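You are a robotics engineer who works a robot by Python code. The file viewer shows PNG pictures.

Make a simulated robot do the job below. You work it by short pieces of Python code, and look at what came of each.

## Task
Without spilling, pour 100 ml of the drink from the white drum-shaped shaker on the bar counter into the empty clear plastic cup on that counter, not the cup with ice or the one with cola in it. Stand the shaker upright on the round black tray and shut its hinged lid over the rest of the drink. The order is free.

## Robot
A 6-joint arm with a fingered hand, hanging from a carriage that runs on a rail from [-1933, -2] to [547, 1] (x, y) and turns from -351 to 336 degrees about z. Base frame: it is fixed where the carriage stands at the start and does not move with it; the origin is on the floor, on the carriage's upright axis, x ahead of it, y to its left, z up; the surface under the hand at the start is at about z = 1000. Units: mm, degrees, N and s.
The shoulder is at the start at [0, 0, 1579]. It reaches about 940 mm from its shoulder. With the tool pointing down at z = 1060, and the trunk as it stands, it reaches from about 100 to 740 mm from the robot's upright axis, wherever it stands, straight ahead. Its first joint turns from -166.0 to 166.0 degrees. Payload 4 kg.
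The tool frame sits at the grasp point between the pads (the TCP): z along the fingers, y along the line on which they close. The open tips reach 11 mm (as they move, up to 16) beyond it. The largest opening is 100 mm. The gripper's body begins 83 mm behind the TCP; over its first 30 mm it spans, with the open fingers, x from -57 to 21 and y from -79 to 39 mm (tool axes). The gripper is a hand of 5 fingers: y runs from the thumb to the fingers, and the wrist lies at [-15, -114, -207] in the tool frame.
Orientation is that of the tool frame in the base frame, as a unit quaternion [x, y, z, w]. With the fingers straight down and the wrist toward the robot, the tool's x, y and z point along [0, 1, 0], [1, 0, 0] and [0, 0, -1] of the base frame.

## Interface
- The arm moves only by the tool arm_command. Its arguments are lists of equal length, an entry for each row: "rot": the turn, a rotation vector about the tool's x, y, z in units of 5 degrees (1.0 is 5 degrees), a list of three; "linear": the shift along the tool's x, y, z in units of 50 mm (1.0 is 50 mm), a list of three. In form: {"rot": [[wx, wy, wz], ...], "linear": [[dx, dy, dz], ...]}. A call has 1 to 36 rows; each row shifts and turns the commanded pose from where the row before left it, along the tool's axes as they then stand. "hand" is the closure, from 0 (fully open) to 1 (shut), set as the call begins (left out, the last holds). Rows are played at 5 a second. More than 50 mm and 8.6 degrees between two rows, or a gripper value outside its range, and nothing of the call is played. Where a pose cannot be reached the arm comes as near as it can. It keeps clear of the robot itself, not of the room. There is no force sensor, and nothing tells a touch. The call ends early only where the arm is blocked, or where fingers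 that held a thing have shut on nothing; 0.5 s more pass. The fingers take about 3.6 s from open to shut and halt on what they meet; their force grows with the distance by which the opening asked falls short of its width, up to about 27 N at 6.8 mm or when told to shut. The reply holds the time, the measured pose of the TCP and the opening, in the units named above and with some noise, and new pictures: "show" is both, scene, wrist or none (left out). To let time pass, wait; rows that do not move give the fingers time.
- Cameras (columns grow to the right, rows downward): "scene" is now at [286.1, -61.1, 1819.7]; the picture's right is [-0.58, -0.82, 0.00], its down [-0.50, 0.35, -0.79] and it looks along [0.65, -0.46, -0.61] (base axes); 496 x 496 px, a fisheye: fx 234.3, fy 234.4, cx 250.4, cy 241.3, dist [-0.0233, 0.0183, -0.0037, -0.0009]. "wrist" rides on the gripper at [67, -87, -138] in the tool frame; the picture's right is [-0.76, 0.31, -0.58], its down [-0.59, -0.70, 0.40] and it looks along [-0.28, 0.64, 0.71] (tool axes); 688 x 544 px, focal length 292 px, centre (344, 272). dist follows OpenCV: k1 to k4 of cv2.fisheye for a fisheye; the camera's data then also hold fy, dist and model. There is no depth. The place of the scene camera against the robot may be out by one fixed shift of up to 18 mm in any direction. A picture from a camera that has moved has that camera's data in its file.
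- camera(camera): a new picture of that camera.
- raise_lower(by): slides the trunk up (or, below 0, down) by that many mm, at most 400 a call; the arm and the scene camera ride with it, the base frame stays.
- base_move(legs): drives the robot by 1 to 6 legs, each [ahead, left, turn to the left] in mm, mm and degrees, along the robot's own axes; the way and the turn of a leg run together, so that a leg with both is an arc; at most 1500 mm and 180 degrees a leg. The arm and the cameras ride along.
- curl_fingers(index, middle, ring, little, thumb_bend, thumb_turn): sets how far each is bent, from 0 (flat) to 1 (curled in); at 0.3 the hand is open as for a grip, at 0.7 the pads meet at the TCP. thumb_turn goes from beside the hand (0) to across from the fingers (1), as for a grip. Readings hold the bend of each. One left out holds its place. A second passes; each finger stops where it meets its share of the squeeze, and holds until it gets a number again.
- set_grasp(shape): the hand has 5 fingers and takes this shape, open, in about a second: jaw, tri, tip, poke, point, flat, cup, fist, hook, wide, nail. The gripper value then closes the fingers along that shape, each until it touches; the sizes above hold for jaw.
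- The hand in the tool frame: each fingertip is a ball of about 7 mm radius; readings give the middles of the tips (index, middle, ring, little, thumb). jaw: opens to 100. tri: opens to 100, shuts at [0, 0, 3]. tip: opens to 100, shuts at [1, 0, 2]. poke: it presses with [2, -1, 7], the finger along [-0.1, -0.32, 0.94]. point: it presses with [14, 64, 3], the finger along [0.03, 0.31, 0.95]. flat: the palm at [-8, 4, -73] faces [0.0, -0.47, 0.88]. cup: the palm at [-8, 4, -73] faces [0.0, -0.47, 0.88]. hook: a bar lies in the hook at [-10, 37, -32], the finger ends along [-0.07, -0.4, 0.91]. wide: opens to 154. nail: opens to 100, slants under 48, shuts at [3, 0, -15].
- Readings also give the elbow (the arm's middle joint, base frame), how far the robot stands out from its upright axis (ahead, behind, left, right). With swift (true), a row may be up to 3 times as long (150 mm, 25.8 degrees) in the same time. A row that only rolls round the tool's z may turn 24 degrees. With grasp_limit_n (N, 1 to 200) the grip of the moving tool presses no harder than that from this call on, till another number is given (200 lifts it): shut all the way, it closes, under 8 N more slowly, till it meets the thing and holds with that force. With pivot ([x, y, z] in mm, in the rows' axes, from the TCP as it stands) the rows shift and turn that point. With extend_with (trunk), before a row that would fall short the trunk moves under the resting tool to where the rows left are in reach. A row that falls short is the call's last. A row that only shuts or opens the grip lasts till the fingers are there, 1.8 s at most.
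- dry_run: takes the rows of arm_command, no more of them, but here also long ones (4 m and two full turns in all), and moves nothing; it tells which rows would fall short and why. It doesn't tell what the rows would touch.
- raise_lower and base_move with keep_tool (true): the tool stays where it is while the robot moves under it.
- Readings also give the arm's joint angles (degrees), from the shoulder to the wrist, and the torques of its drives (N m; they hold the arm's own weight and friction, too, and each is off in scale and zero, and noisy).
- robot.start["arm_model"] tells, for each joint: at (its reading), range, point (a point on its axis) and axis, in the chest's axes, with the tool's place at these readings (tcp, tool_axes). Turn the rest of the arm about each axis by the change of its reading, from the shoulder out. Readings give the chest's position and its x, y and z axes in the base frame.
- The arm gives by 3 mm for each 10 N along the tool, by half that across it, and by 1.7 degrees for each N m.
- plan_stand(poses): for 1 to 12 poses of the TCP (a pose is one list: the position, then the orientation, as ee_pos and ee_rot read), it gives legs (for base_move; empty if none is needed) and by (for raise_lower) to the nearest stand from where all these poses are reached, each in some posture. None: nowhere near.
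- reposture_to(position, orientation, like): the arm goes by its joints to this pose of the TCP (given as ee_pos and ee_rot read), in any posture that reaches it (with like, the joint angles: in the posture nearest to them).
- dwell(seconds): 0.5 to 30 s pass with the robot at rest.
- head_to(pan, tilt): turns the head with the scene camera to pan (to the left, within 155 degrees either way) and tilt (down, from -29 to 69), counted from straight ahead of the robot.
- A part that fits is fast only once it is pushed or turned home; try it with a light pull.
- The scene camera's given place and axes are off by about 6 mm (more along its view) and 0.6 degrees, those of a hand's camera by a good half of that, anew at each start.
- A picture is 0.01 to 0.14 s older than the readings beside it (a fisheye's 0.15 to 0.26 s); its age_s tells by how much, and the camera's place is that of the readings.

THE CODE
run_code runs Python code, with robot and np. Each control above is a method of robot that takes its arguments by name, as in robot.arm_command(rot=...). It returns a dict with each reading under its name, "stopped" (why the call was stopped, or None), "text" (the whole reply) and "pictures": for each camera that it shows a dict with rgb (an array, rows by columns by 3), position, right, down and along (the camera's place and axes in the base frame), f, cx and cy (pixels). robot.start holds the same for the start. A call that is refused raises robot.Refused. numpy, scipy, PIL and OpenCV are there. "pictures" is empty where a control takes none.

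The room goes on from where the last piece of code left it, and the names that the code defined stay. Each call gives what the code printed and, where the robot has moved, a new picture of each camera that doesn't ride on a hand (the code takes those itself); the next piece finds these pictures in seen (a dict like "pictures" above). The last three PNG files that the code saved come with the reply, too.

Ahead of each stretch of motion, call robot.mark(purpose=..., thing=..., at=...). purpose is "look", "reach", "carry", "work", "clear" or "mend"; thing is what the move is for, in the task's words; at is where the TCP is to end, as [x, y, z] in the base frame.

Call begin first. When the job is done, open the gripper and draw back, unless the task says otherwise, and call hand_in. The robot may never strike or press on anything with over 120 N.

Request:
begin()

```text
The code runs in /workdir/runs/start0.
time_s: 0.0
ee_pos: [567.4, 344.3, 1427.1]
ee_rot: [0.708, 0.707, 0.0, 0.0]
opening: 99.7
shape: jaw
bend: [0.3, 0.3, 0.3, 0.3, 0.3, 0.98]
fingertips: [[5.9, 55.5, 0.1], [-10.7, 56.5, 3.7], [-28.4, 57.7, 0.1], [-42.9, 52.9, -20.4], [-0.1, -57.3, 2.7]]
joint angles: [-30.2, 58.9, 0.0, 82.4, -45.4, -115.1, 67.5]
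joint torques: [0.5, 19.06, 0.55, 5.29, 0.32, 0.16, 0.08]
elbow: [290.8, 171.5, 1417.8]
trunk travel left (down, up): [-532.0, 68.0]
robot x, y, heading: [-0.2, -1.7, 0.0]
stands out: [638.0, 98.0, 428.0, 113.0]
chest position: [1.4, -0.0, 1580.2]
chest axes: [[1.0, 0.0, 0.0], [0.0, 1.0, 0.0], [0.0, 0.0, 1.0]]
head pan, tilt: [-35.4, 37.5]
at 0 s; pictures: scene
```

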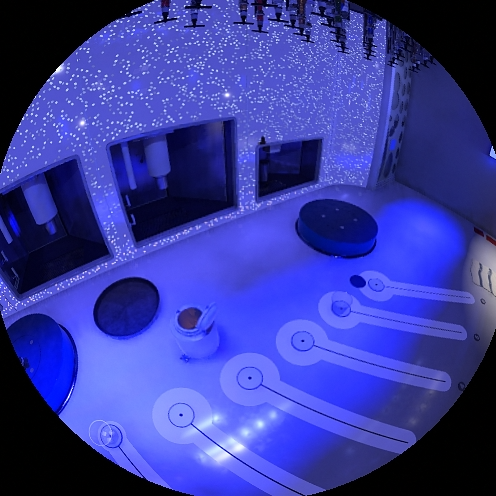

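```python
import numpy as np, cv2
from PIL import Image
print({k:v for k,v in robot.start.items() if k not in('pictures',)})
s=robot.camera(camera='scene'); w=robot.camera(camera='wrist')
S0=s['pictures']['scene']; W0=w['pictures']['wrist']
for p in (S0,W0): print({k:v for k,v in p.items() if k!='rgb'})
Image.fromarray(S0['rgb']).resize((1488,1488),Image.LANCZOS).save('s0.png')
Image.fromarray(W0['rgb']).resize((1376,1088),Image.LANCZOS).save('w0.png')
```

```text
{'stopped': None, 'text': 'time_s: 0.0\nee_pos: [567.4, 344.3, 1427.1]\nee_rot: [0.708, 0.707, 0.0, 0.0]\nopening: 99.7\nshape: jaw\nbend: [0.3, 0.3, 0.3, 0.3, 0.3, 0.98]\nfingertips: [[5.9, 55.5, 0.1], [-10.7, 56.5, 3.7], [-28.4, 57.7, 0.1], [-42.9, 52.9, -20.4], [-0.1, -57.3, 2.7]]\njoint angles: [-30.2, 58.9, 0.0, 82.4, -45.4, -115.1, 67.5]\njoint torques: [0.5, 19.06, 0.55, 5.29, 0.32, 0.16, 0.08]\nelbow: [290.8, 171.5, 1417.8]\ntrunk travel left (down, up): [-532.0, 68.0]\nrobot x, y, heading: [-0.2, -1.7, 0.0]\nstands out: [638.0, 98.0, 428.0, 113.0]\nchest position: [1.4, -0.0, 1580.2]\nchest axes: [[1.0, 0.0, 0.0], [0.0, 1.0, 0.0], [0.0, 0.0, 1.0]]\nhead pan, tilt: [-35.4, 37.5]', 'time_s': 0.0, 'ee_pos': [567.4, 344.3, 1427.1], 'ee_rot': [0.708, 0.707, 0.0, 0.0], 'opening': 99.7, 'shape': 'jaw', 'bend': [0.3, 0.3, 0.3, 0.3, 0.3, 0.98], 'fingertips': [[5.9, 55.5, 0.1], [-10.7, 56.5, 3.7], [-28.4, 57.7, 0.1], [-42.9, 52.9, -20.4], [-0.1, -57.3, 2.7]], 'joint angles': [-30.2, 58.9, 0.0, 82.4, -45.4, -115.1, 67.5], 'joint torques': [0.5, 19.06, 0.55, 5.29, 0.32, 0.16, 0.08], 'elbow': [290.8, 171.5, 1417.8], 'trunk travel left (down, up)': [-532.0, 68.0], 'robot x, y, heading': [-0.2, -1.7, 0.0], 'stands out': [638.0, 98.0, 428.0, 113.0], 'chest position': [1.4, -0.0, 1580.2], 'chest axes': [[1.0, 0.0, 0.0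], [0.0, 1.0, 0.0], [0.0, 0.0, 1.0]], 'head pan, tilt': [-35.4, 37.5], 'arm_model': {'at': [-30.2, 58.87, 0.0, 82.44, -45.43, -115.15, 67.51], 'range': [[-164.0, 164.0], [-66.0, 124.0], [0.0, 0.0], [2.0, 147.0], [-84.0, 84.0], [-115.0, 115.0], [-172.0, 172.0]], 'point': [[0.0, 0.0, 102.8], [0.0, 0.0, 0.0], [82.4, 47.9, -57.6], [291.3, 169.6, -159.8], [451.5, 262.8, 11.7], [453.2, 328.2, 54.5], [495.3, 328.2, -1.4]], 'axis': [[0.0, 0.0, -1.0], [0.5031, -0.8643, 0.0], [0.0, 0.0, 0.0], [0.5031, -0.8643, 0.0], [0.6746, 0.3926, -0.6252], [0.7379, -0.3825, 0.556], [0.6018, 0.0, -0.7987]], 'slides': [False, False, False, False, False, False, False], 'tcp': [567.4, 343.2, -152.5], 'tool_axes': [[-0.0001, 1.0, 0.0], [1.0, 0.0001, -0.0001], [-0.0001, 0.0, -1.0]]}}
{'position': array([ 286.1,  -61.1, 1819.7]), 'right': array([-0.5791, -0.8152,  0.    ]), 'down': array([-0.4964,  0.3527, -0.7932]), 'along': array([ 0.6467, -0.4594, -0.6089]), 'f': 234.3, 'cx': 250.4, 'cy': 241.3, 'fy': 234.4, 'dist': array([-0.0233,  0.0183, -0.0037, -0.0009]), 'model': 'fisheye', 'age_s': 0.177}
{'position': array([ 481.2,  410.8, 1564.9]), 'right': array([ 0.307 , -0.7582,  0.5752]), 'down': array([-0.7037, -0.5877, -0.3991]), 'along': array([ 0.6408, -0.2822, -0.714 ]), 'f': 291.6, 'cx': 344.0, 'cy': 272.0, 'age_s': 0.019}
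at 0 s; pictures: s0.png, w0.png
```

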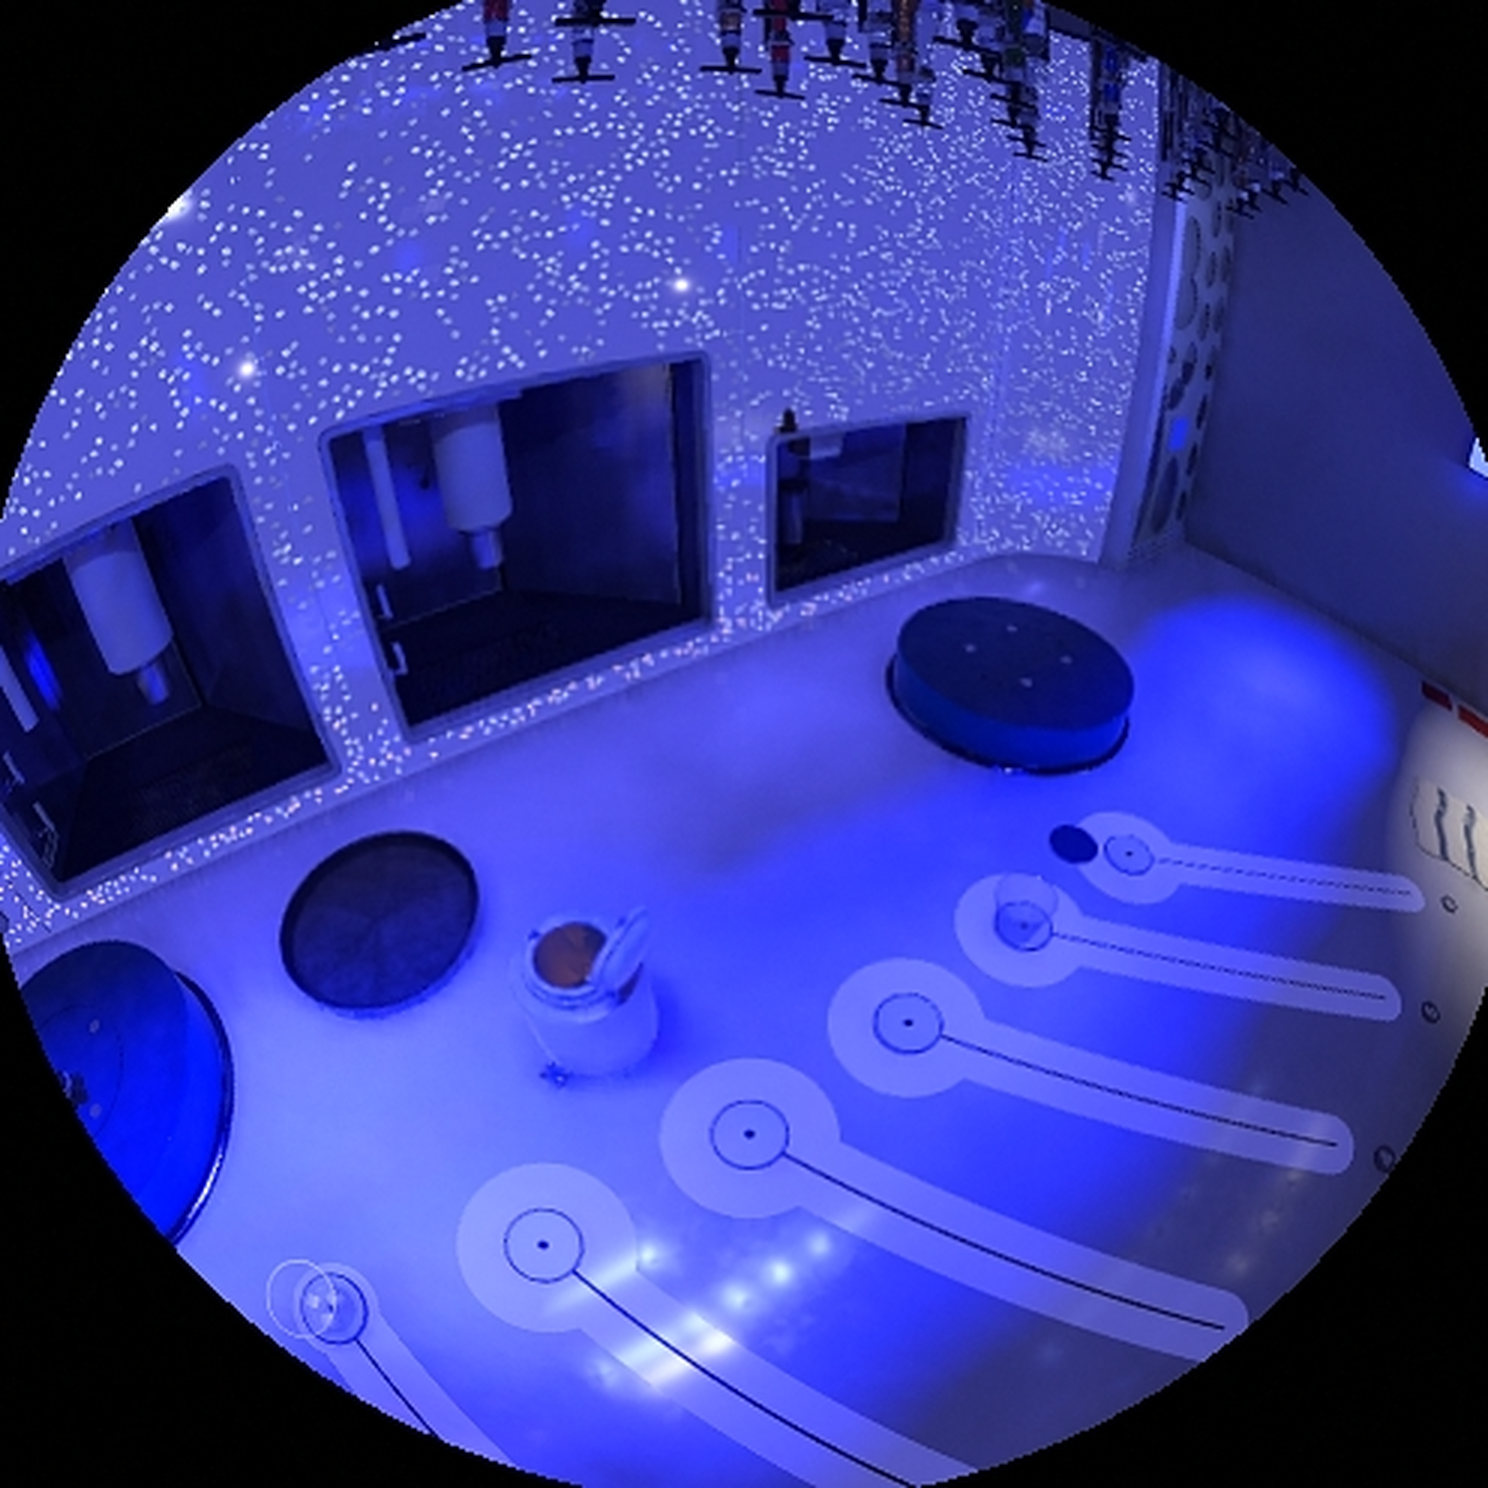

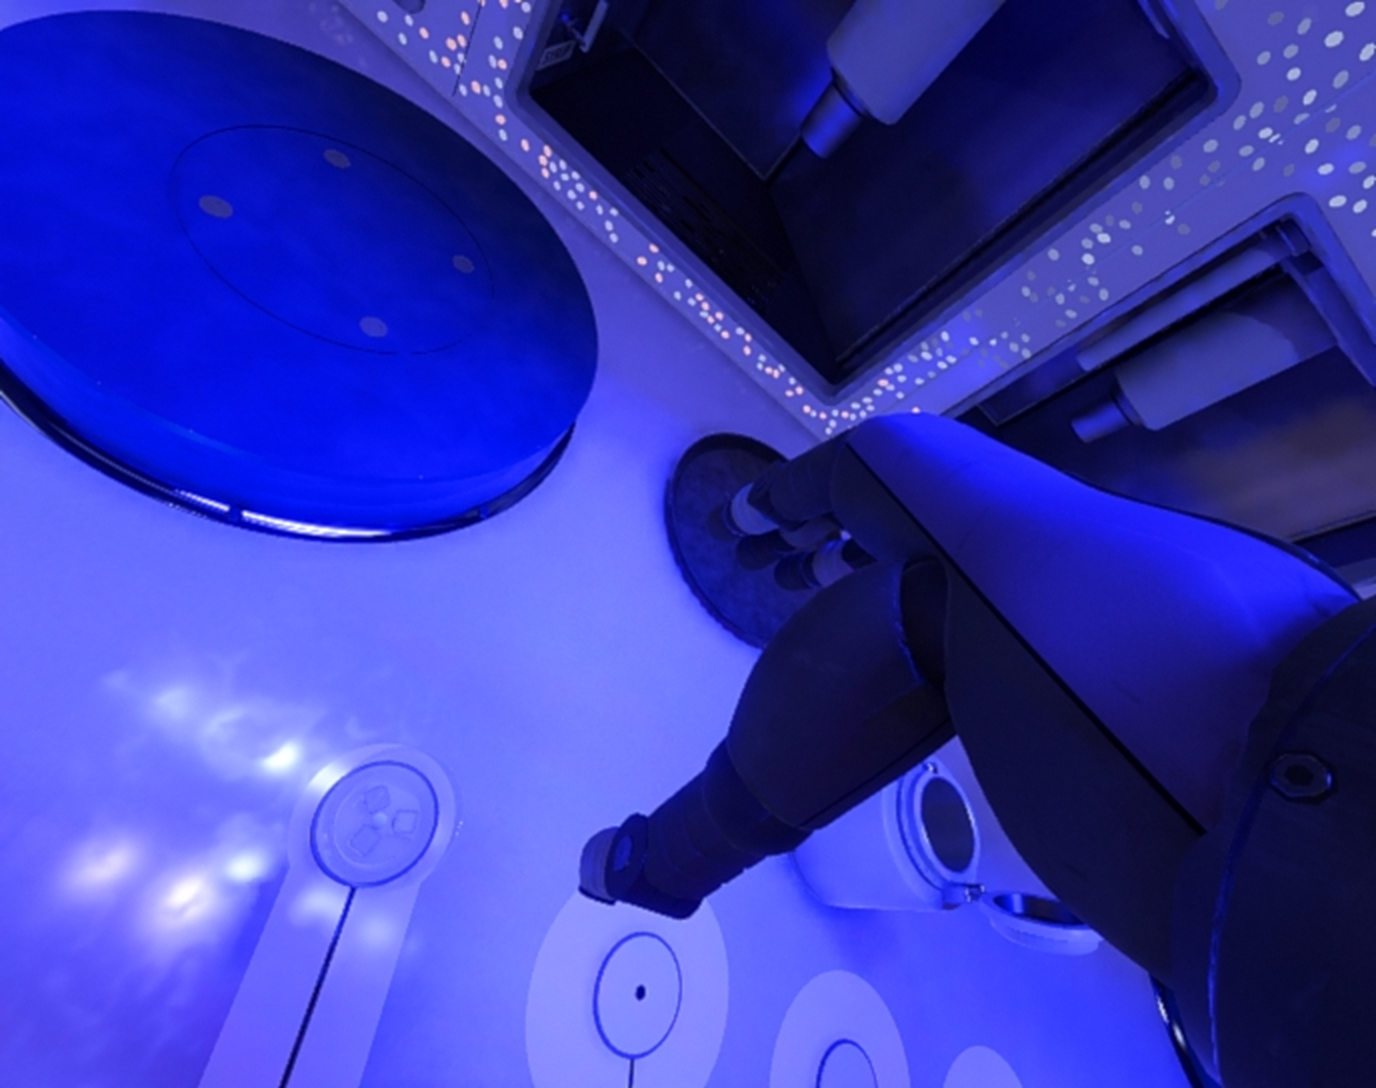

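```python
from scipy.spatial.transform import Rotation as R
def ray(p,u,v):
    if p.get('model')=='fisheye':
        K=np.array([[p['f'],0,p['cx']],[0,p['fy'],p['cy']],[0,0,1]])
        x=(u-p['cx'])/p['f']; y=(v-p['cy'])/p['fy']; td=np.hypot(x,y); k=p['dist']; t=td
        for _ in range(20):
            t-= (t*(1+k[0]*t**2+k[1]*t**4+k[2]*t**6+k[3]*t**8)-td)/(1+3*k[0]*t**2+5*k[1]*t**4+7*k[2]*t**6+9*k[3]*t**8)
        d=np.array([np.sin(t)*x/max(td,1e-9),np.sin(t)*y/max(td,1e-9),np.cos(t)])
    else:
        d=np.array([(u-p['cx'])/p['f'],(v-p['cy'])/p['f'],1]); d/=np.linalg.norm(d)
    return d[0]*p['right']+d[1]*p['down']+d[2]*p['along']
def onz(p,u,v,z):
    d=ray(p,u,v); return p['position']+d*(z-p['position'][2])/d[2]
def proj(p,X):
    X=np.atleast_2d(X)-p['position']; x=X@p['right']; y=X@p['down']; z=X@p['along']
    if p.get('model')=='fisheye':
        r=np.hypot(x,y); t=np.arctan2(r,z); k=p['dist']; td=t*(1+k[0]*t**2+k[1]*t**4+k[2]*t**6+k[3]*t**8)
        return np.c_[p['cx']+p['f']*td*x/np.maximum(r,1e-9),p['cy']+p['fy']*td*y/np.maximum(r,1e-9)]
    return np.c_[p['cx']+p['f']*x/z,p['cy']+p['f']*y/z]
def tri(obs):
    A=np.zeros((3,3));b=np.zeros(3)
    for p,u,v in obs:
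        d=ray(p,u,v);M=np.eye(3)-np.outer(d,d);A+=M;b+=M@p['position']
    X=np.linalg.solve(A,b)
    return X,[np.round(proj(p,X)[0]-[u,v],1) for p,u,v in obs]
def snap(cam,n=6):
    ps=[robot.camera(camera=cam)['pictures'][cam] for _ in range(n)]
    p=dict(ps[-1]); p['rgbf']=np.mean([q['rgb'].astype(float) for q in ps],0); p['rgb']=p['rgbf'].round().astype(np.uint8)
    for k in('position','right','down','along'): p[k]=np.mean([q[k] for q in ps],0)
    return p
def crop(p,box,sc,name=None,mode='rgb',grid=10,pts=None):
    x0,y0,x1,y1=box; a=p.get('rgbf',p['rgb']).astype(np.float32)[y0:y1,x0:x1]
    if mode=='gray':
        g=a[...,0]*.4+a[...,1]*.4+a[...,2]*.2; lo,hi=np.percentile(g,[.3,99.7]); g=np.clip((g-lo)/(hi-lo),0,1)*255; a=np.dstack([g]*3)
    if mode=='st':
        lo=np.percentile(a,.3,axis=(0,1));hi=np.percentile(a,99.7,axis=(0,1)); a=np.clip((a-lo)/(hi-lo+1e-6),0,1)**.8*255
    im=np.clip(cv2.resize(a.astype(np.float32),None,fx=sc,fy=sc,interpolation=cv2.INTER_CUBIC),0,255).astype(np.uint8).copy()
    if grid:
        for x in range(-(-x0//grid)*grid,x1,grid):
            X=int((x-x0+.5)*sc); cv2.line(im,(X,0),(X,8),(255,255,0),1); cv2.putText(im,str(x),(X-12,20),0,.4,(255,255,0),1)
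        for y in range(-(-y0//grid)*grid,y1,grid):
            Y=int((y-y0+.5)*sc); cv2.line(im,(0,Y),(8,Y),(255,255,0),1); cv2.putText(im,str(y),(10,Y+4),0,.4,(255,255,0),1)
    if pts is not None:
        for u,v in pts:
            if np.isfinite(u) and abs(u)<1e4 and abs(v)<1e4: cv2.circle(im,(int((u-x0+.5)*sc),int((v-y0+.5)*sc)),1,(0,255,0),-1)
    if name: Image.fromarray(im).save(name)
    return im
S0=snap('scene');W0=snap('wrist')
crop(S0,(155,285,235,375),12,'a.png','st')
crop(S0,(310,255,400,335),12,'b.png','st')
crop(W0,(380,350,570,490),7,'c.png','st')
for a,b in [((180.8,414.6),(319.8,496)),((110,435.5),(189,410))]:
    print(tri([(S0,*a),(W0,*b)]))
for n,(u,v) in dict(shaker=(199,340),tray=(126,308),cup=(341,308),cola=(358,281),ice=(110,435.5),m1=(180.8,414.6),m2=(249.5,377.6),m3=(302.5,340.5)).items(): print(n,onz(S0,u,v,1000))
print(robot.dry_run(rot=[[0,0,0]],linear=[[0,0,0]])['text'])
```

```text
(array([520.78508707,  55.77958641, 999.79580027]), [array([-0.1,  0. ]), array([ 0.1, -0. ])])
(array([ 548.92978534,  337.17454887, 1000.87091176]), [array([-0. ,  0.1]), array([ 0.2, -0.2])])
shaker [ 756.06772751 -148.08281333 1000.        ]
tray [1076.85740203   84.44459216 1000.        ]
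cup [ 524.35380616 -726.13318468 1000.        ]
cola [ 572.02116711 -932.62870855 1000.        ]
ice [ 549.46900868  337.39714887 1000.        ]
m1 [ 520.7737141    55.54764584 1000.        ]
m2 [ 517.68460776 -221.70052183 1000.        ]
m3 [ 519.49305375 -476.79492758 1000.        ]
every row is in reach
fingertips at the last pose, as now bent (base frame): [[622.0, 349.0, 1427.0], [624.0, 332.0, 1423.0], [624.0, 315.0, 1427.0], [620.0, 300.0, 1448.0], [509.0, 343.0, 1424.0]]
at 0 s; pictures: scene, a.png, b.png, c.png
```

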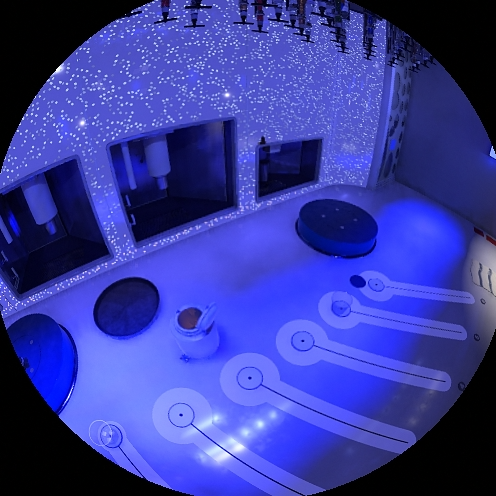

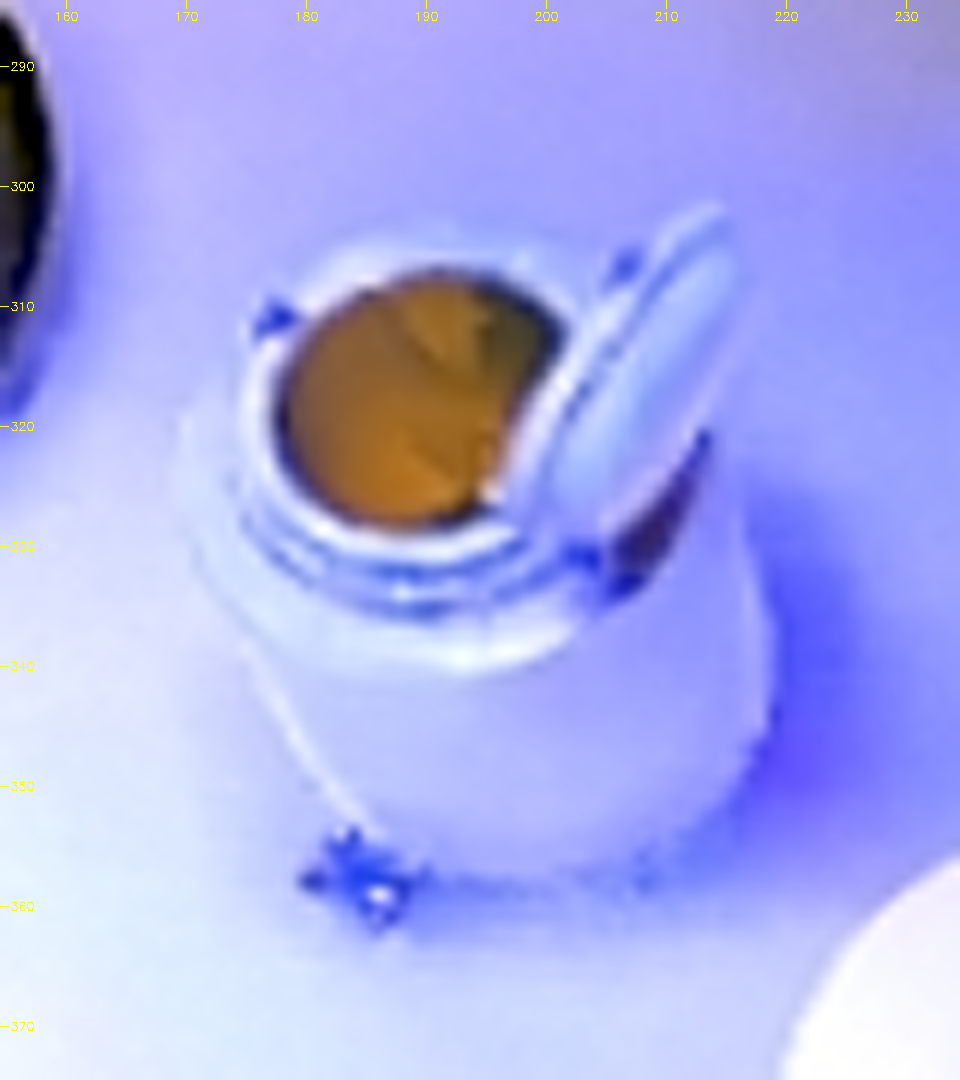

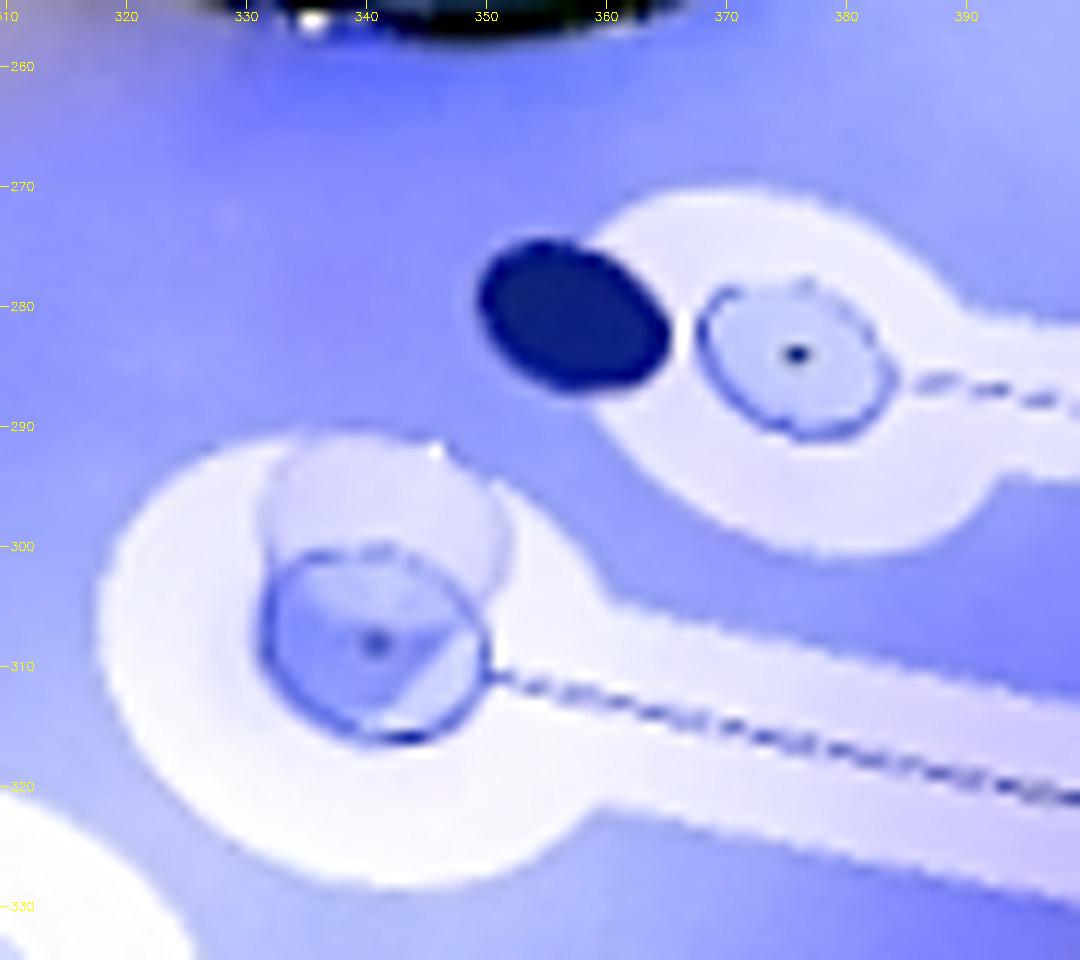

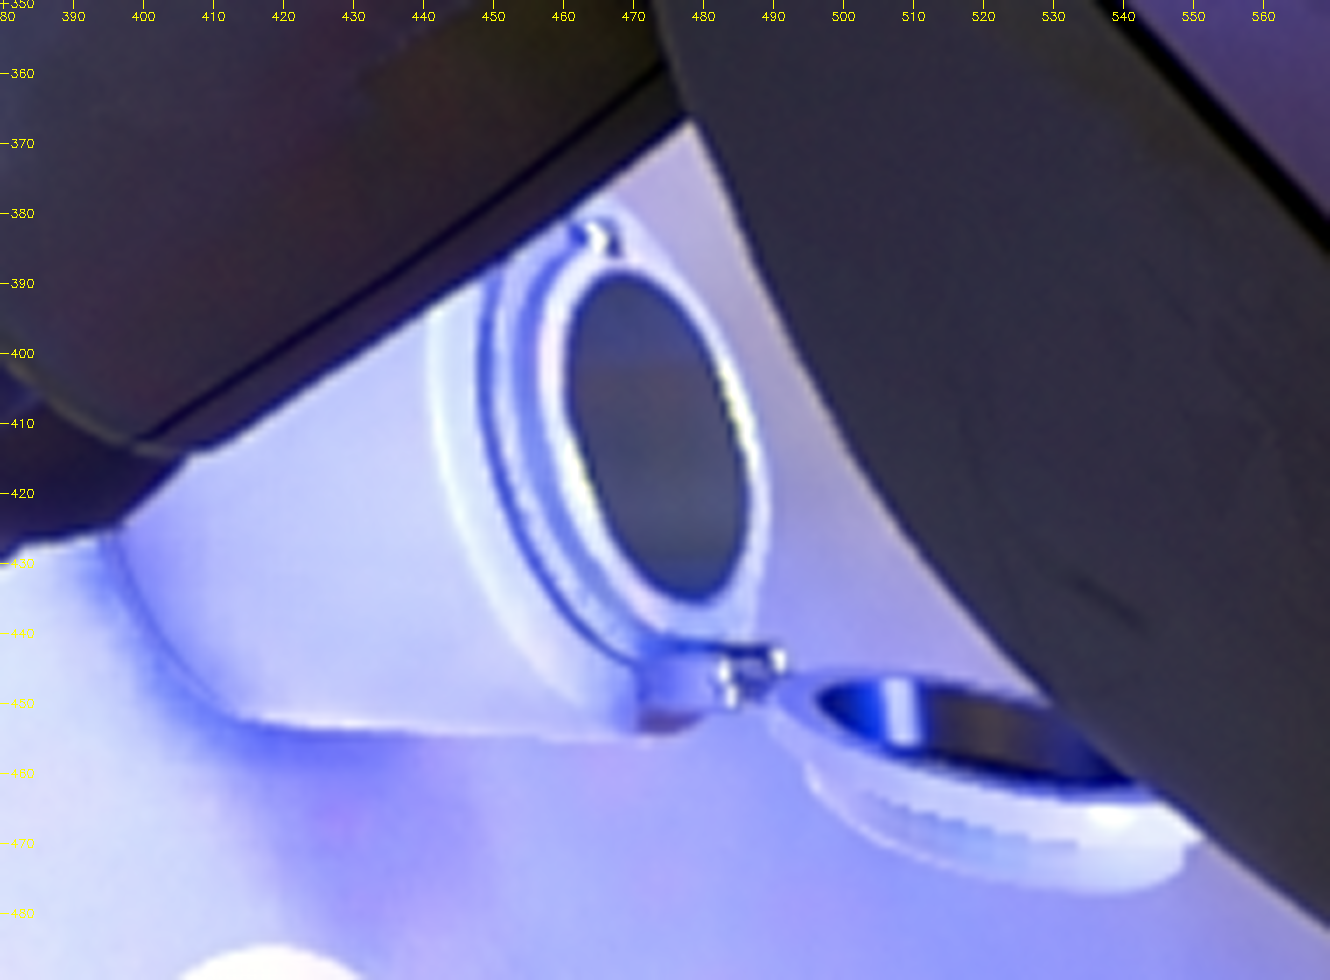

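```python
from scipy.optimize import least_squares
def cpx(box,sc,pts): return [(box[0]+x/sc-.5,box[1]+y/sc-.5) for x,y in pts]
bs=(155,285);bw=(380,350)
ms=cpx(bs,12,[(275,410),(295,345),(350,295),(440,267),(510,280),(560,320),(290,475),(340,520),(410,535),(480,518)])
mw=cpx(bw,7,[(622,269),(585,295),(566,370),(575,460),(605,530),(650,587),(695,604),(735,575),(750,500),(735,420),(705,340),(665,290)])
def fitc(obs,x0):
    def f(x): return np.array([np.linalg.norm(onz(p,u,v,x[2])[:2]-x[:2])-x[3] for p,pts in obs for u,v in pts])
    r=least_squares(f,x0); return r.x,np.round(r.fun,1)
print(fitc([(S0,ms),(W0,mw)],[750,-140,1150,40]))
b_s=cpx(bs,12,[(480,872),(560,880),(640,865),(710,815),(760,740),(778,660)])
b_w=cpx(bw,7,[(120,560),(145,620),(180,675),(225,715)])
def fitz(obs,z,x0):
    def f(x): return np.array([np.linalg.norm(onz(p,u,v,z)[:2]-x[:2])-x[2] for p,pts in obs for u,v in pts])
    r=least_squares(f,x0); return r.x,np.round(r.fun,1)
print(fitz([(S0,b_s),(W0,b_w)],1000,[750,-140,60]))
print('latch',tri([(S0,*cpx(bs,12,[(275,320)])[0]),(W0,*cpx(bw,7,[(597,238)])[0])]))
print('hinge',tri([(S0,*cpx(bs,12,[(580,555)])[0]),(W0,*cpx(bw,7,[(730,680)])[0])]))
crop(S0,(80,260,180,350),11,'a.png','st')
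crop(S0,(155,285,235,375),12,'b.png','gray')
crop(W0,(120,350,260,470),8,'c.png','gray')
```

```text
(array([ 754.92324913, -145.56130073, 1163.55101054,   45.30162373]), array([ 0.2,  1. ,  1.2,  2.3,  1.7,  0. ,  0.9,  1.1,  0.2, -1.7,  0.1,
       -1.5, -2. , -0. ,  0. ,  0.9,  0.9,  0.5, -0.5, -3.1, -1.3, -0.7]))
(array([ 747.92601807, -149.37850073,   74.62981726]), array([-1.8, -1.4,  0.1, -1.3, -1.5,  1.1,  1. ,  0.7,  1.3,  1.7]))
latch (array([ 803.92851659, -117.93703188, 1161.45521214]), [array([0.2, 0.5]), array([ 0.5, -0.7])])
hinge (array([ 684.96284291, -156.52813336, 1176.78268481]), [array([-0.8, -1.5]), array([-1.4,  2.5])])
at 0 s; pictures: a.png, b.png, c.png
```

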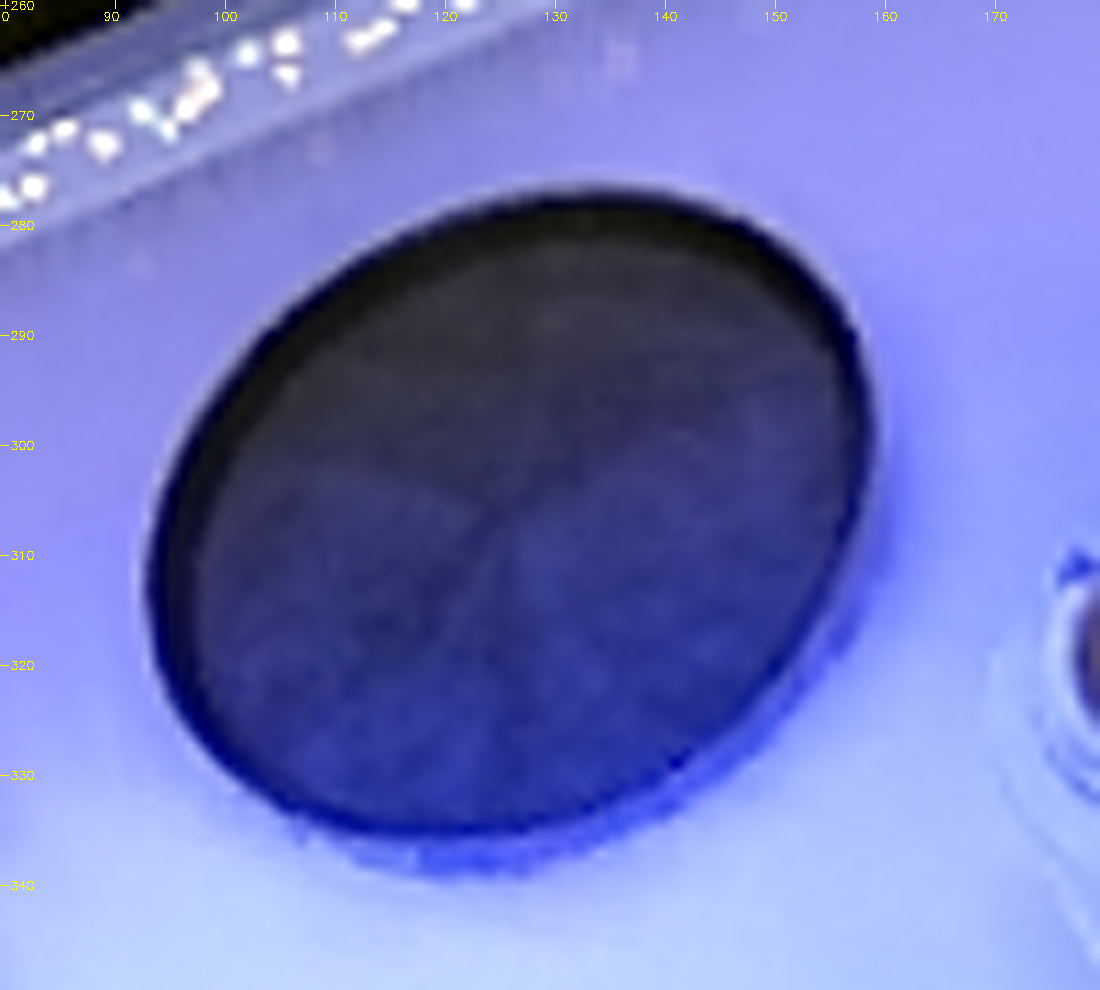

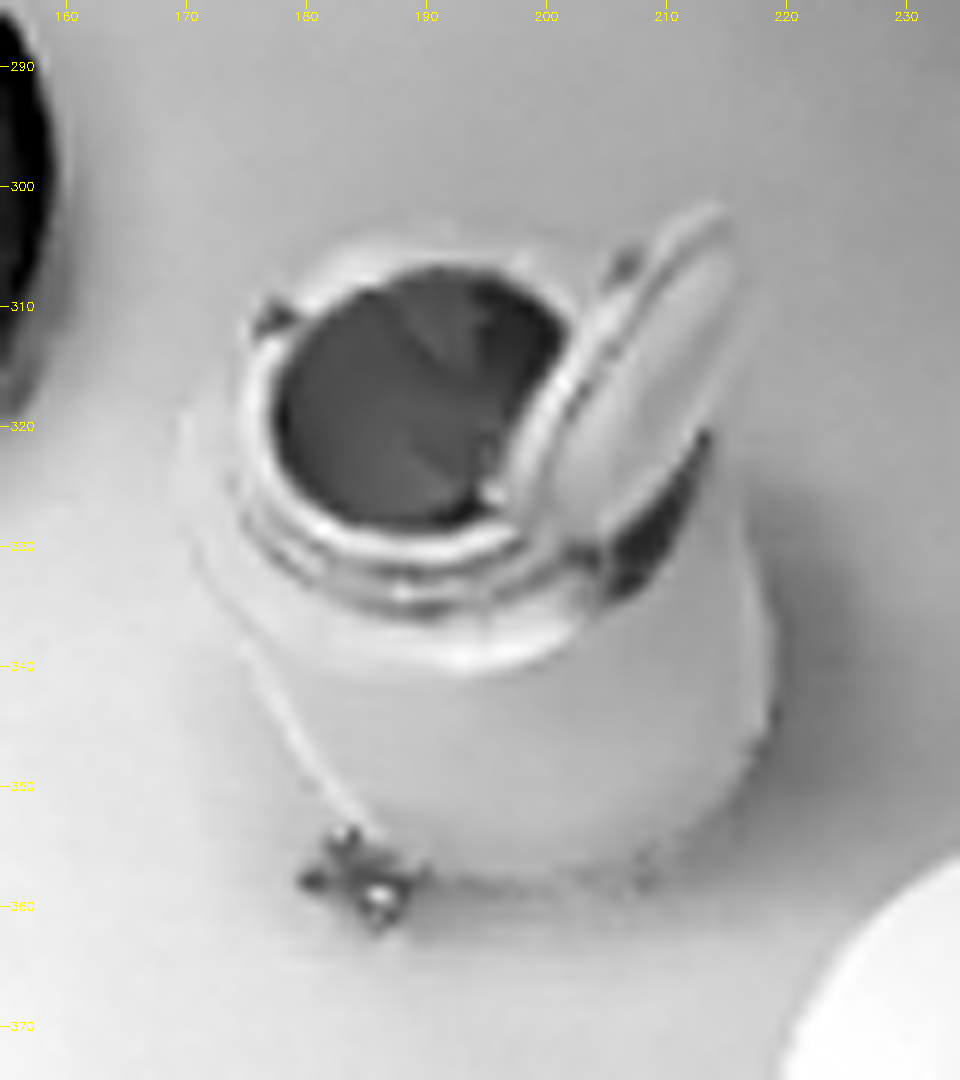

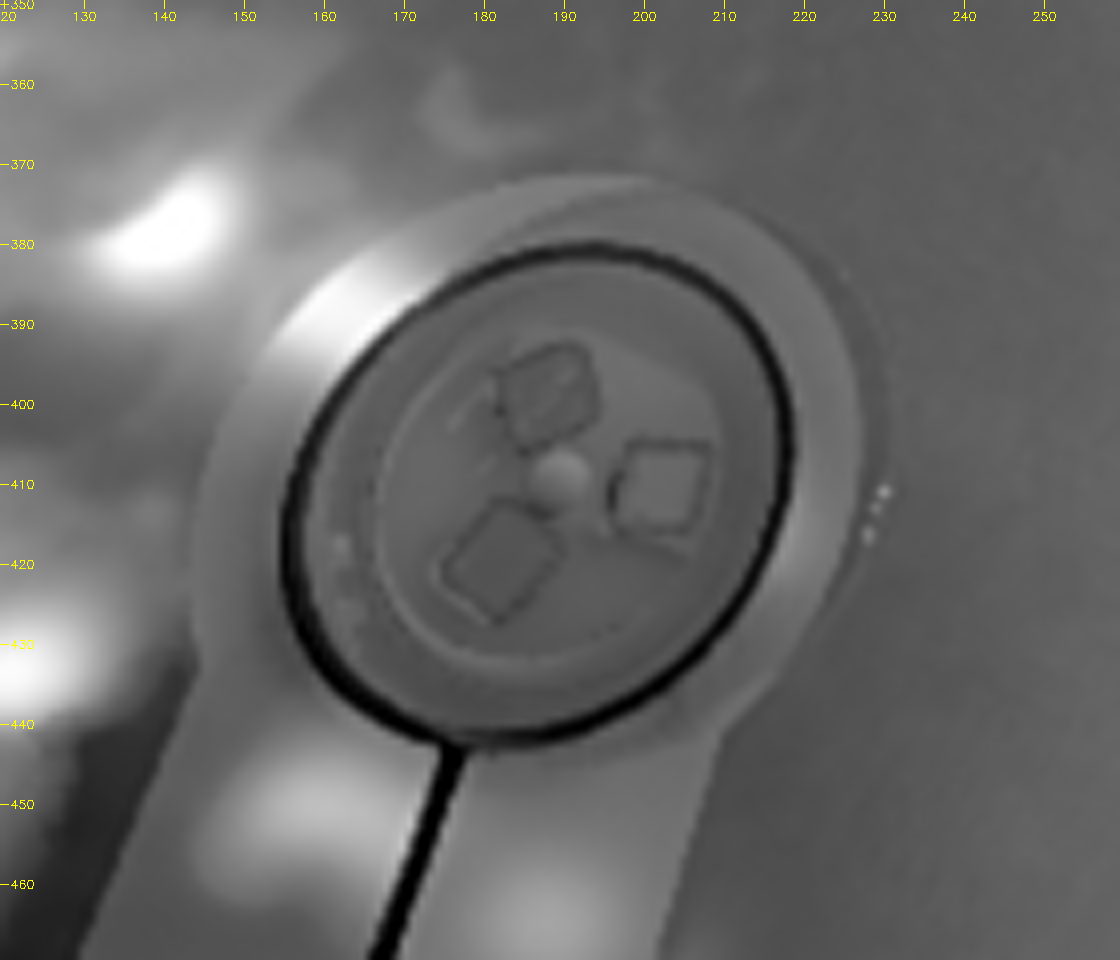

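```python
def circ(c,r,z,n=90):
    t=np.linspace(0,2*np.pi,n,endpoint=False); return np.c_[c[0]+r*np.cos(t),c[1]+r*np.sin(t),np.full(n,z)]
c=(753,-146.5)
P=np.vstack([circ(c,45,1163),circ(c,77,1000),circ(c,77,1135)])
crop(S0,(155,285,235,375),12,'a.png','st',pts=proj(S0,P))
crop(W0,(380,350,570,490),7,'b.png','st',pts=proj(W0,P))
print(tri([(S0,206,333),(W0,473,453)]))
for z in (1100,1120,1140): print(z,onz(S0,206,333,z),onz(S0,213,321,z),onz(S0,210,331,z))
AM=robot.start['arm_model']
q0=np.array(AM['at']);PT=np.array(AM['point']);AX=np.array(AM['axis']);RG=np.array(AM['range'])
T0=np.array(AM['tcp']);R0=np.array(AM['tool_axes']).T
J=[0,1,3,4,5,6]
def rodr(a,t):
    a=a/np.linalg.norm(a);K=np.array([[0,-a[2],a[1]],[a[2],0,-a[0]],[-a[1],a[0],0]]);return np.eye(3)+np.sin(t)*K+(1-np.cos(t))*K@K
def fk(q,full=False):
    Rm=np.eye(3);t=np.zeros(3);pts=[];axs=[]
    for i in J:
        pts.append(Rm@PT[i]+t);axs.append(Rm@AX[i])
        r=rodr(AX[i],np.radians(q[i]-q0[i])); t=t+Rm@(PT[i]-r@PT[i]); Rm=Rm@r
    if full: return Rm@T0+t,Rm@R0,np.array(pts),np.array(axs)
    return Rm@T0+t,Rm@R0
np.set_printoptions(precision=2,suppress=True,linewidth=160)
for x in fk(np.zeros(7),True): print(x)
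```

```text
(array([ 680.37999688, -164.29755404, 1151.20838733]), [array([0. , 0.1]), array([ 0.2, -0.2])])
1100 [ 711.05719755 -172.40532998 1100.        ] [ 742.50768698 -219.09427165 1100.        ] [ 710.78657188 -188.59544113 1100.        ]
1120 [ 699.24791042 -169.31222647 1120.        ] [ 729.82441098 -214.70371248 1120.        ] [ 698.98480525 -185.05242484 1120.        ]
1140 [ 687.43862328 -166.21912295 1140.        ] [ 717.14113498 -210.31315332 1140.        ] [ 687.18303863 -181.50940855 1140.        ]
[ -33.4    14.95 -933.09]
[[-0.   0.8 -0.6]
 [ 1.   0.  -0. ]
 [ 0.  -0.6 -0.8]]
[[   0.      0.    102.8 ]
 [   0.      0.      0.  ]
 [  37.47    0.03 -371.15]
 [   0.02   -0.01 -620.87]
 [  -0.06   -0.05 -699.05]
 [  -0.06   -0.04 -769.03]]
[[ 0.  0. -1.]
 [ 0. -1.  0.]
 [ 0. -1. -0.]
 [-1. -0.  0.]
 [ 0. -1.  0.]
 [ 0. -0. -1.]]
at 0 s; pictures: a.png, b.png
```

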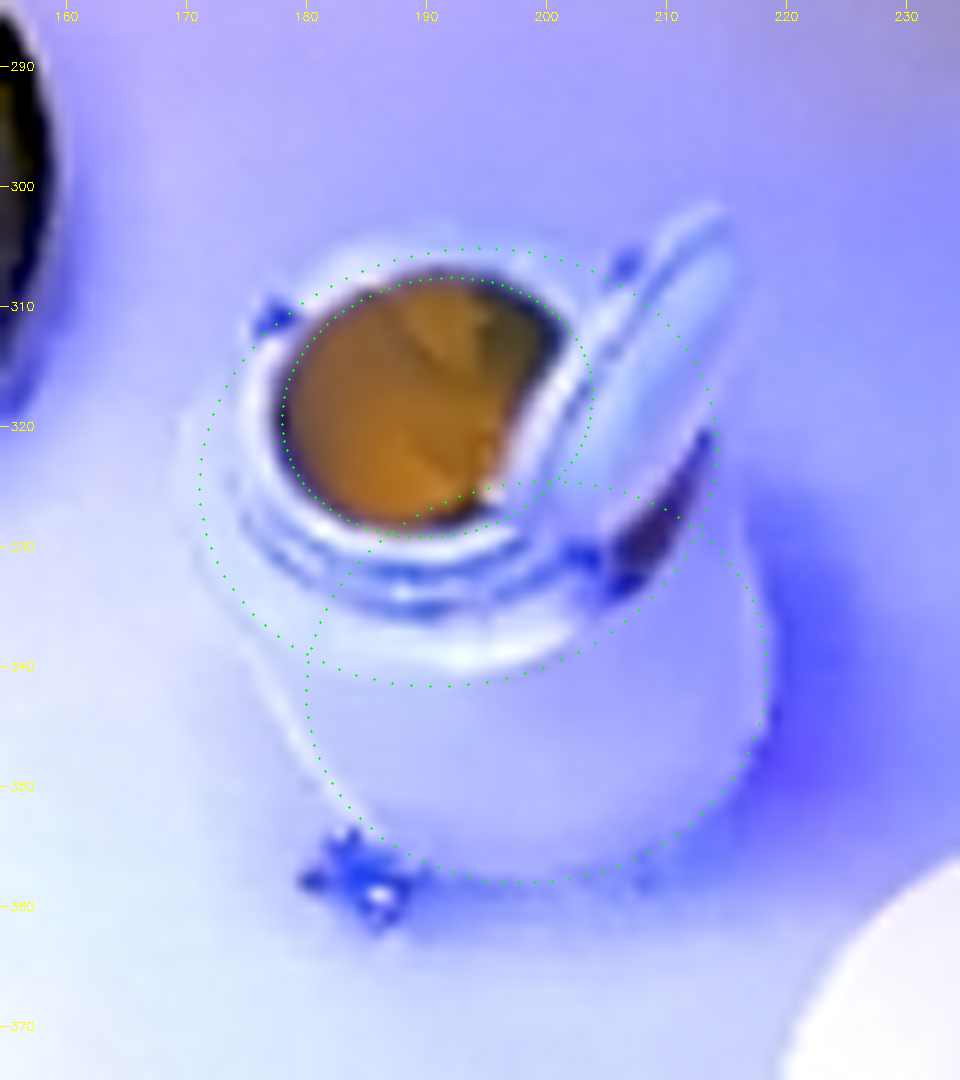

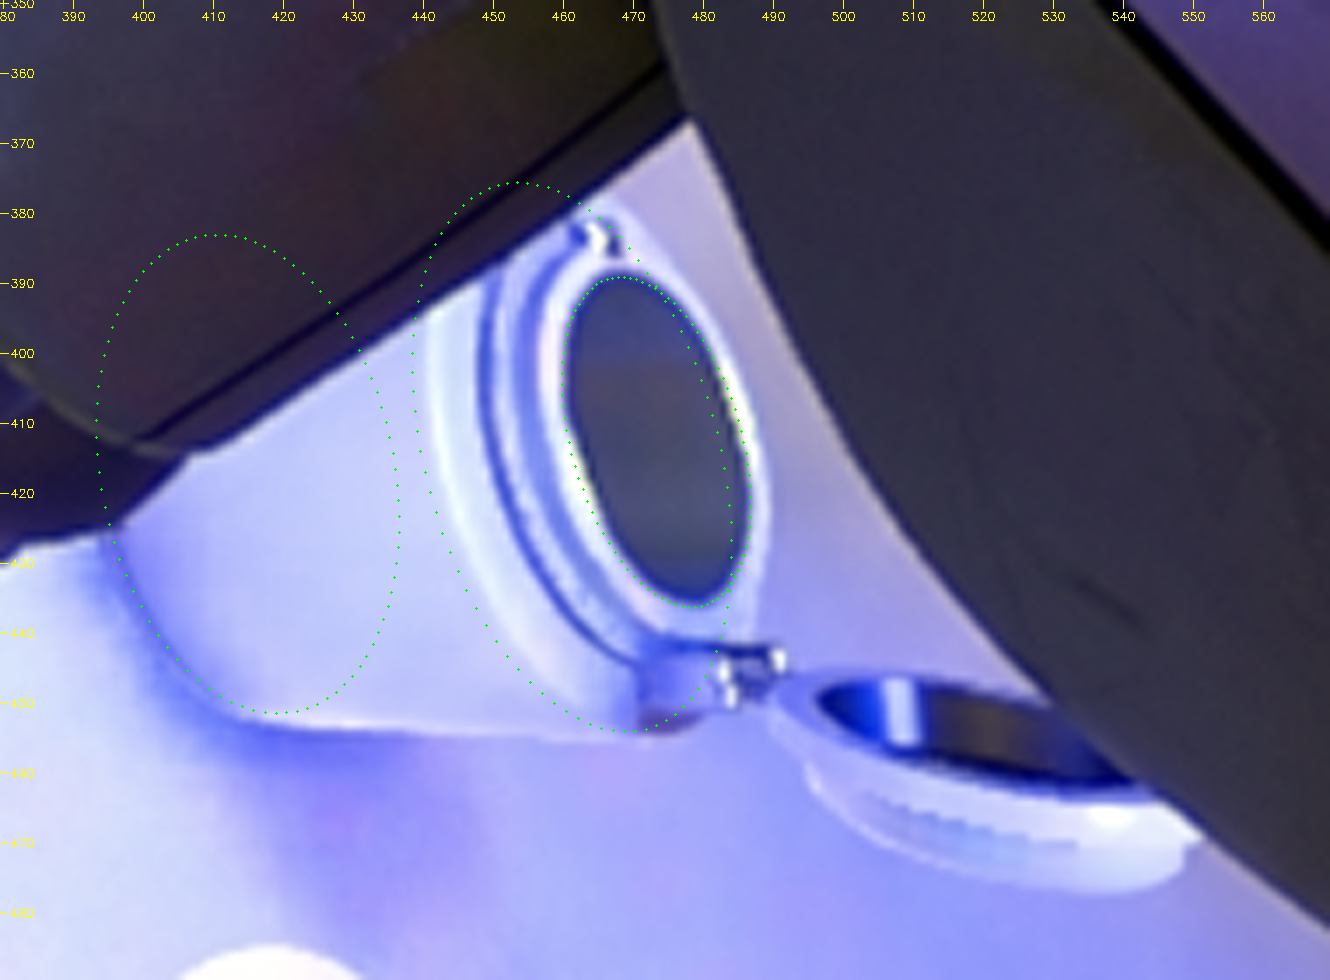

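```python
rim=cpx((310,255),12,[(260,510),(280,460),(350,433),(430,450),(495,490),(512,540),(490,595),(420,625)])
for z in (1060,1070,1080,1090): print(z,fitz([(S0,rim)],z,[520,-720,45])[0])
tr=cpx((80,260),11,[(143,590),(190,425),(330,270),(600,185),(780,240),(876,430),(800,650),(620,800),(420,838),(230,770)])
for z in (1010,1020): print('tray',fitz([(S0,tr)],z,[1070,80,140]))
co=cpx((310,255),12,[(477,300),(500,255),(550,238),(620,265),(672,335),(640,385),(580,395),(510,360)])
for z in (1030,1050): print('cola',fitz([(S0,co)],z,[560,-880,40])[0])
crop(S0,(80,410,135,460),18,'a.png','gray')
def Rz(a): return rodr(np.array([0,0,1.]),np.radians(a))
def ik(p,Rt,stand,seed,it=60):
    # stand = (x,y,zchest,heading)
    Rb=Rz(stand[3]); pl=Rb.T@(np.array(p)-np.array(stand[:3])); Rl=Rb.T@Rt; q=np.array(seed,float)
    for _ in range(it):
        t,Rm,pts,axs=fk(q,True); e=np.r_[pl-t,200*R.from_matrix(Rl@Rm.T).as_rotvec()]
        if np.linalg.norm(e)<.05: break
        Jm=np.vstack([np.cross(axs,t-pts).T,200*axs.T]); dq=np.degrees(np.linalg.solve(Jm.T@Jm+25*np.eye(6),Jm.T@e))
        dq*=min(1,20/np.abs(dq).max()); q[J]+=dq; q=np.clip(q,RG[:,0],RG[:,1])
    return q,np.linalg.norm(e)
def ikall(p,Rt,stand,n=25):
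    rng=np.random.default_rng(0);out=[]
    for _ in range(n):
        q,e=ik(p,Rt,stand,rng.uniform(RG[:,0],RG[:,1])*.8)
        if e<.5 and not any(np.abs(q-o).max()<3 for o in out): out.append(q)
    return out
def Rside(a):
    z=np.array([np.cos(np.radians(a)),np.sin(np.radians(a)),0]);x=np.array([0,0,1.]);return np.c_[x,np.cross(z,x),z]
for st in [(100,0,1450,0),(200,0,1450,0),(300,0,1450,0),(200,0,1580,0)]:
    Rg=Rside(29); print(st,'grasp',ikall(np.array([753,-147,1085])-15*Rg[:,2],Rg,st))
    print('   pre',ikall(np.array([753,-147,1085])-115*Rg[:,2],Rg,st))
```

```text
1060 [ 538.18 -720.96   46.85]
1070 [ 534.87 -712.27   46.24]
1080 [ 531.55 -703.59   45.62]
1090 [ 528.23 -694.9    45.  ]
tray (array([1098.21,   82.91,  179.05]), array([-0.1, -0.6,  2.6,  0.5, -1.9, -2. ,  1.5,  3.5, -1.1, -2.5]))
tray (array([1088.18,   81.13,  176.84]), array([-0.1, -0.6,  2.6,  0.5, -1.8, -2. ,  1.5,  3.4, -1. , -2.4]))
cola [ 564.43 -898.88   43.36]
cola [ 557.38 -877.67   42.26]
(100, 0, 1450, 0) grasp [array([ 23.8 ,  10.62,   0.  ,  82.1 , -15.82,  -2.62,  90.75])]
   pre [array([ 38.88,   2.67,   0.  ,  92.11, -30.97,  -4.11,  92.47])]
(200, 0, 1450, 0) grasp [array([ 32.49,  -3.29,   0.  ,  98.67, -24.58,  -4.9 ,  92.24])]
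   pre [array([ 54.25,  -8.04,   0.  , 103.73, -46.39,  -3.93,  94.12])]
(300, 0, 1450, 0) grasp [array([ 48.79, -15.09,   0.  , 109.83, -40.88,  -3.59,  93.1 ])]
   pre [array([ 78.65, -14.37,   0.  , 109.83, -70.73,  -1.81,  95.15])]
(200, 0, 1580, 0) grasp [array([ 32.79,   1.75,   0.  ,  69.15, -26.05,  17.27,  81.75])]
   pre [array([ 54.6 ,  -2.76,   0.  ,  72.97, -48.34,  13.45,  75.35])]
at 0 s; pictures: a.png
```

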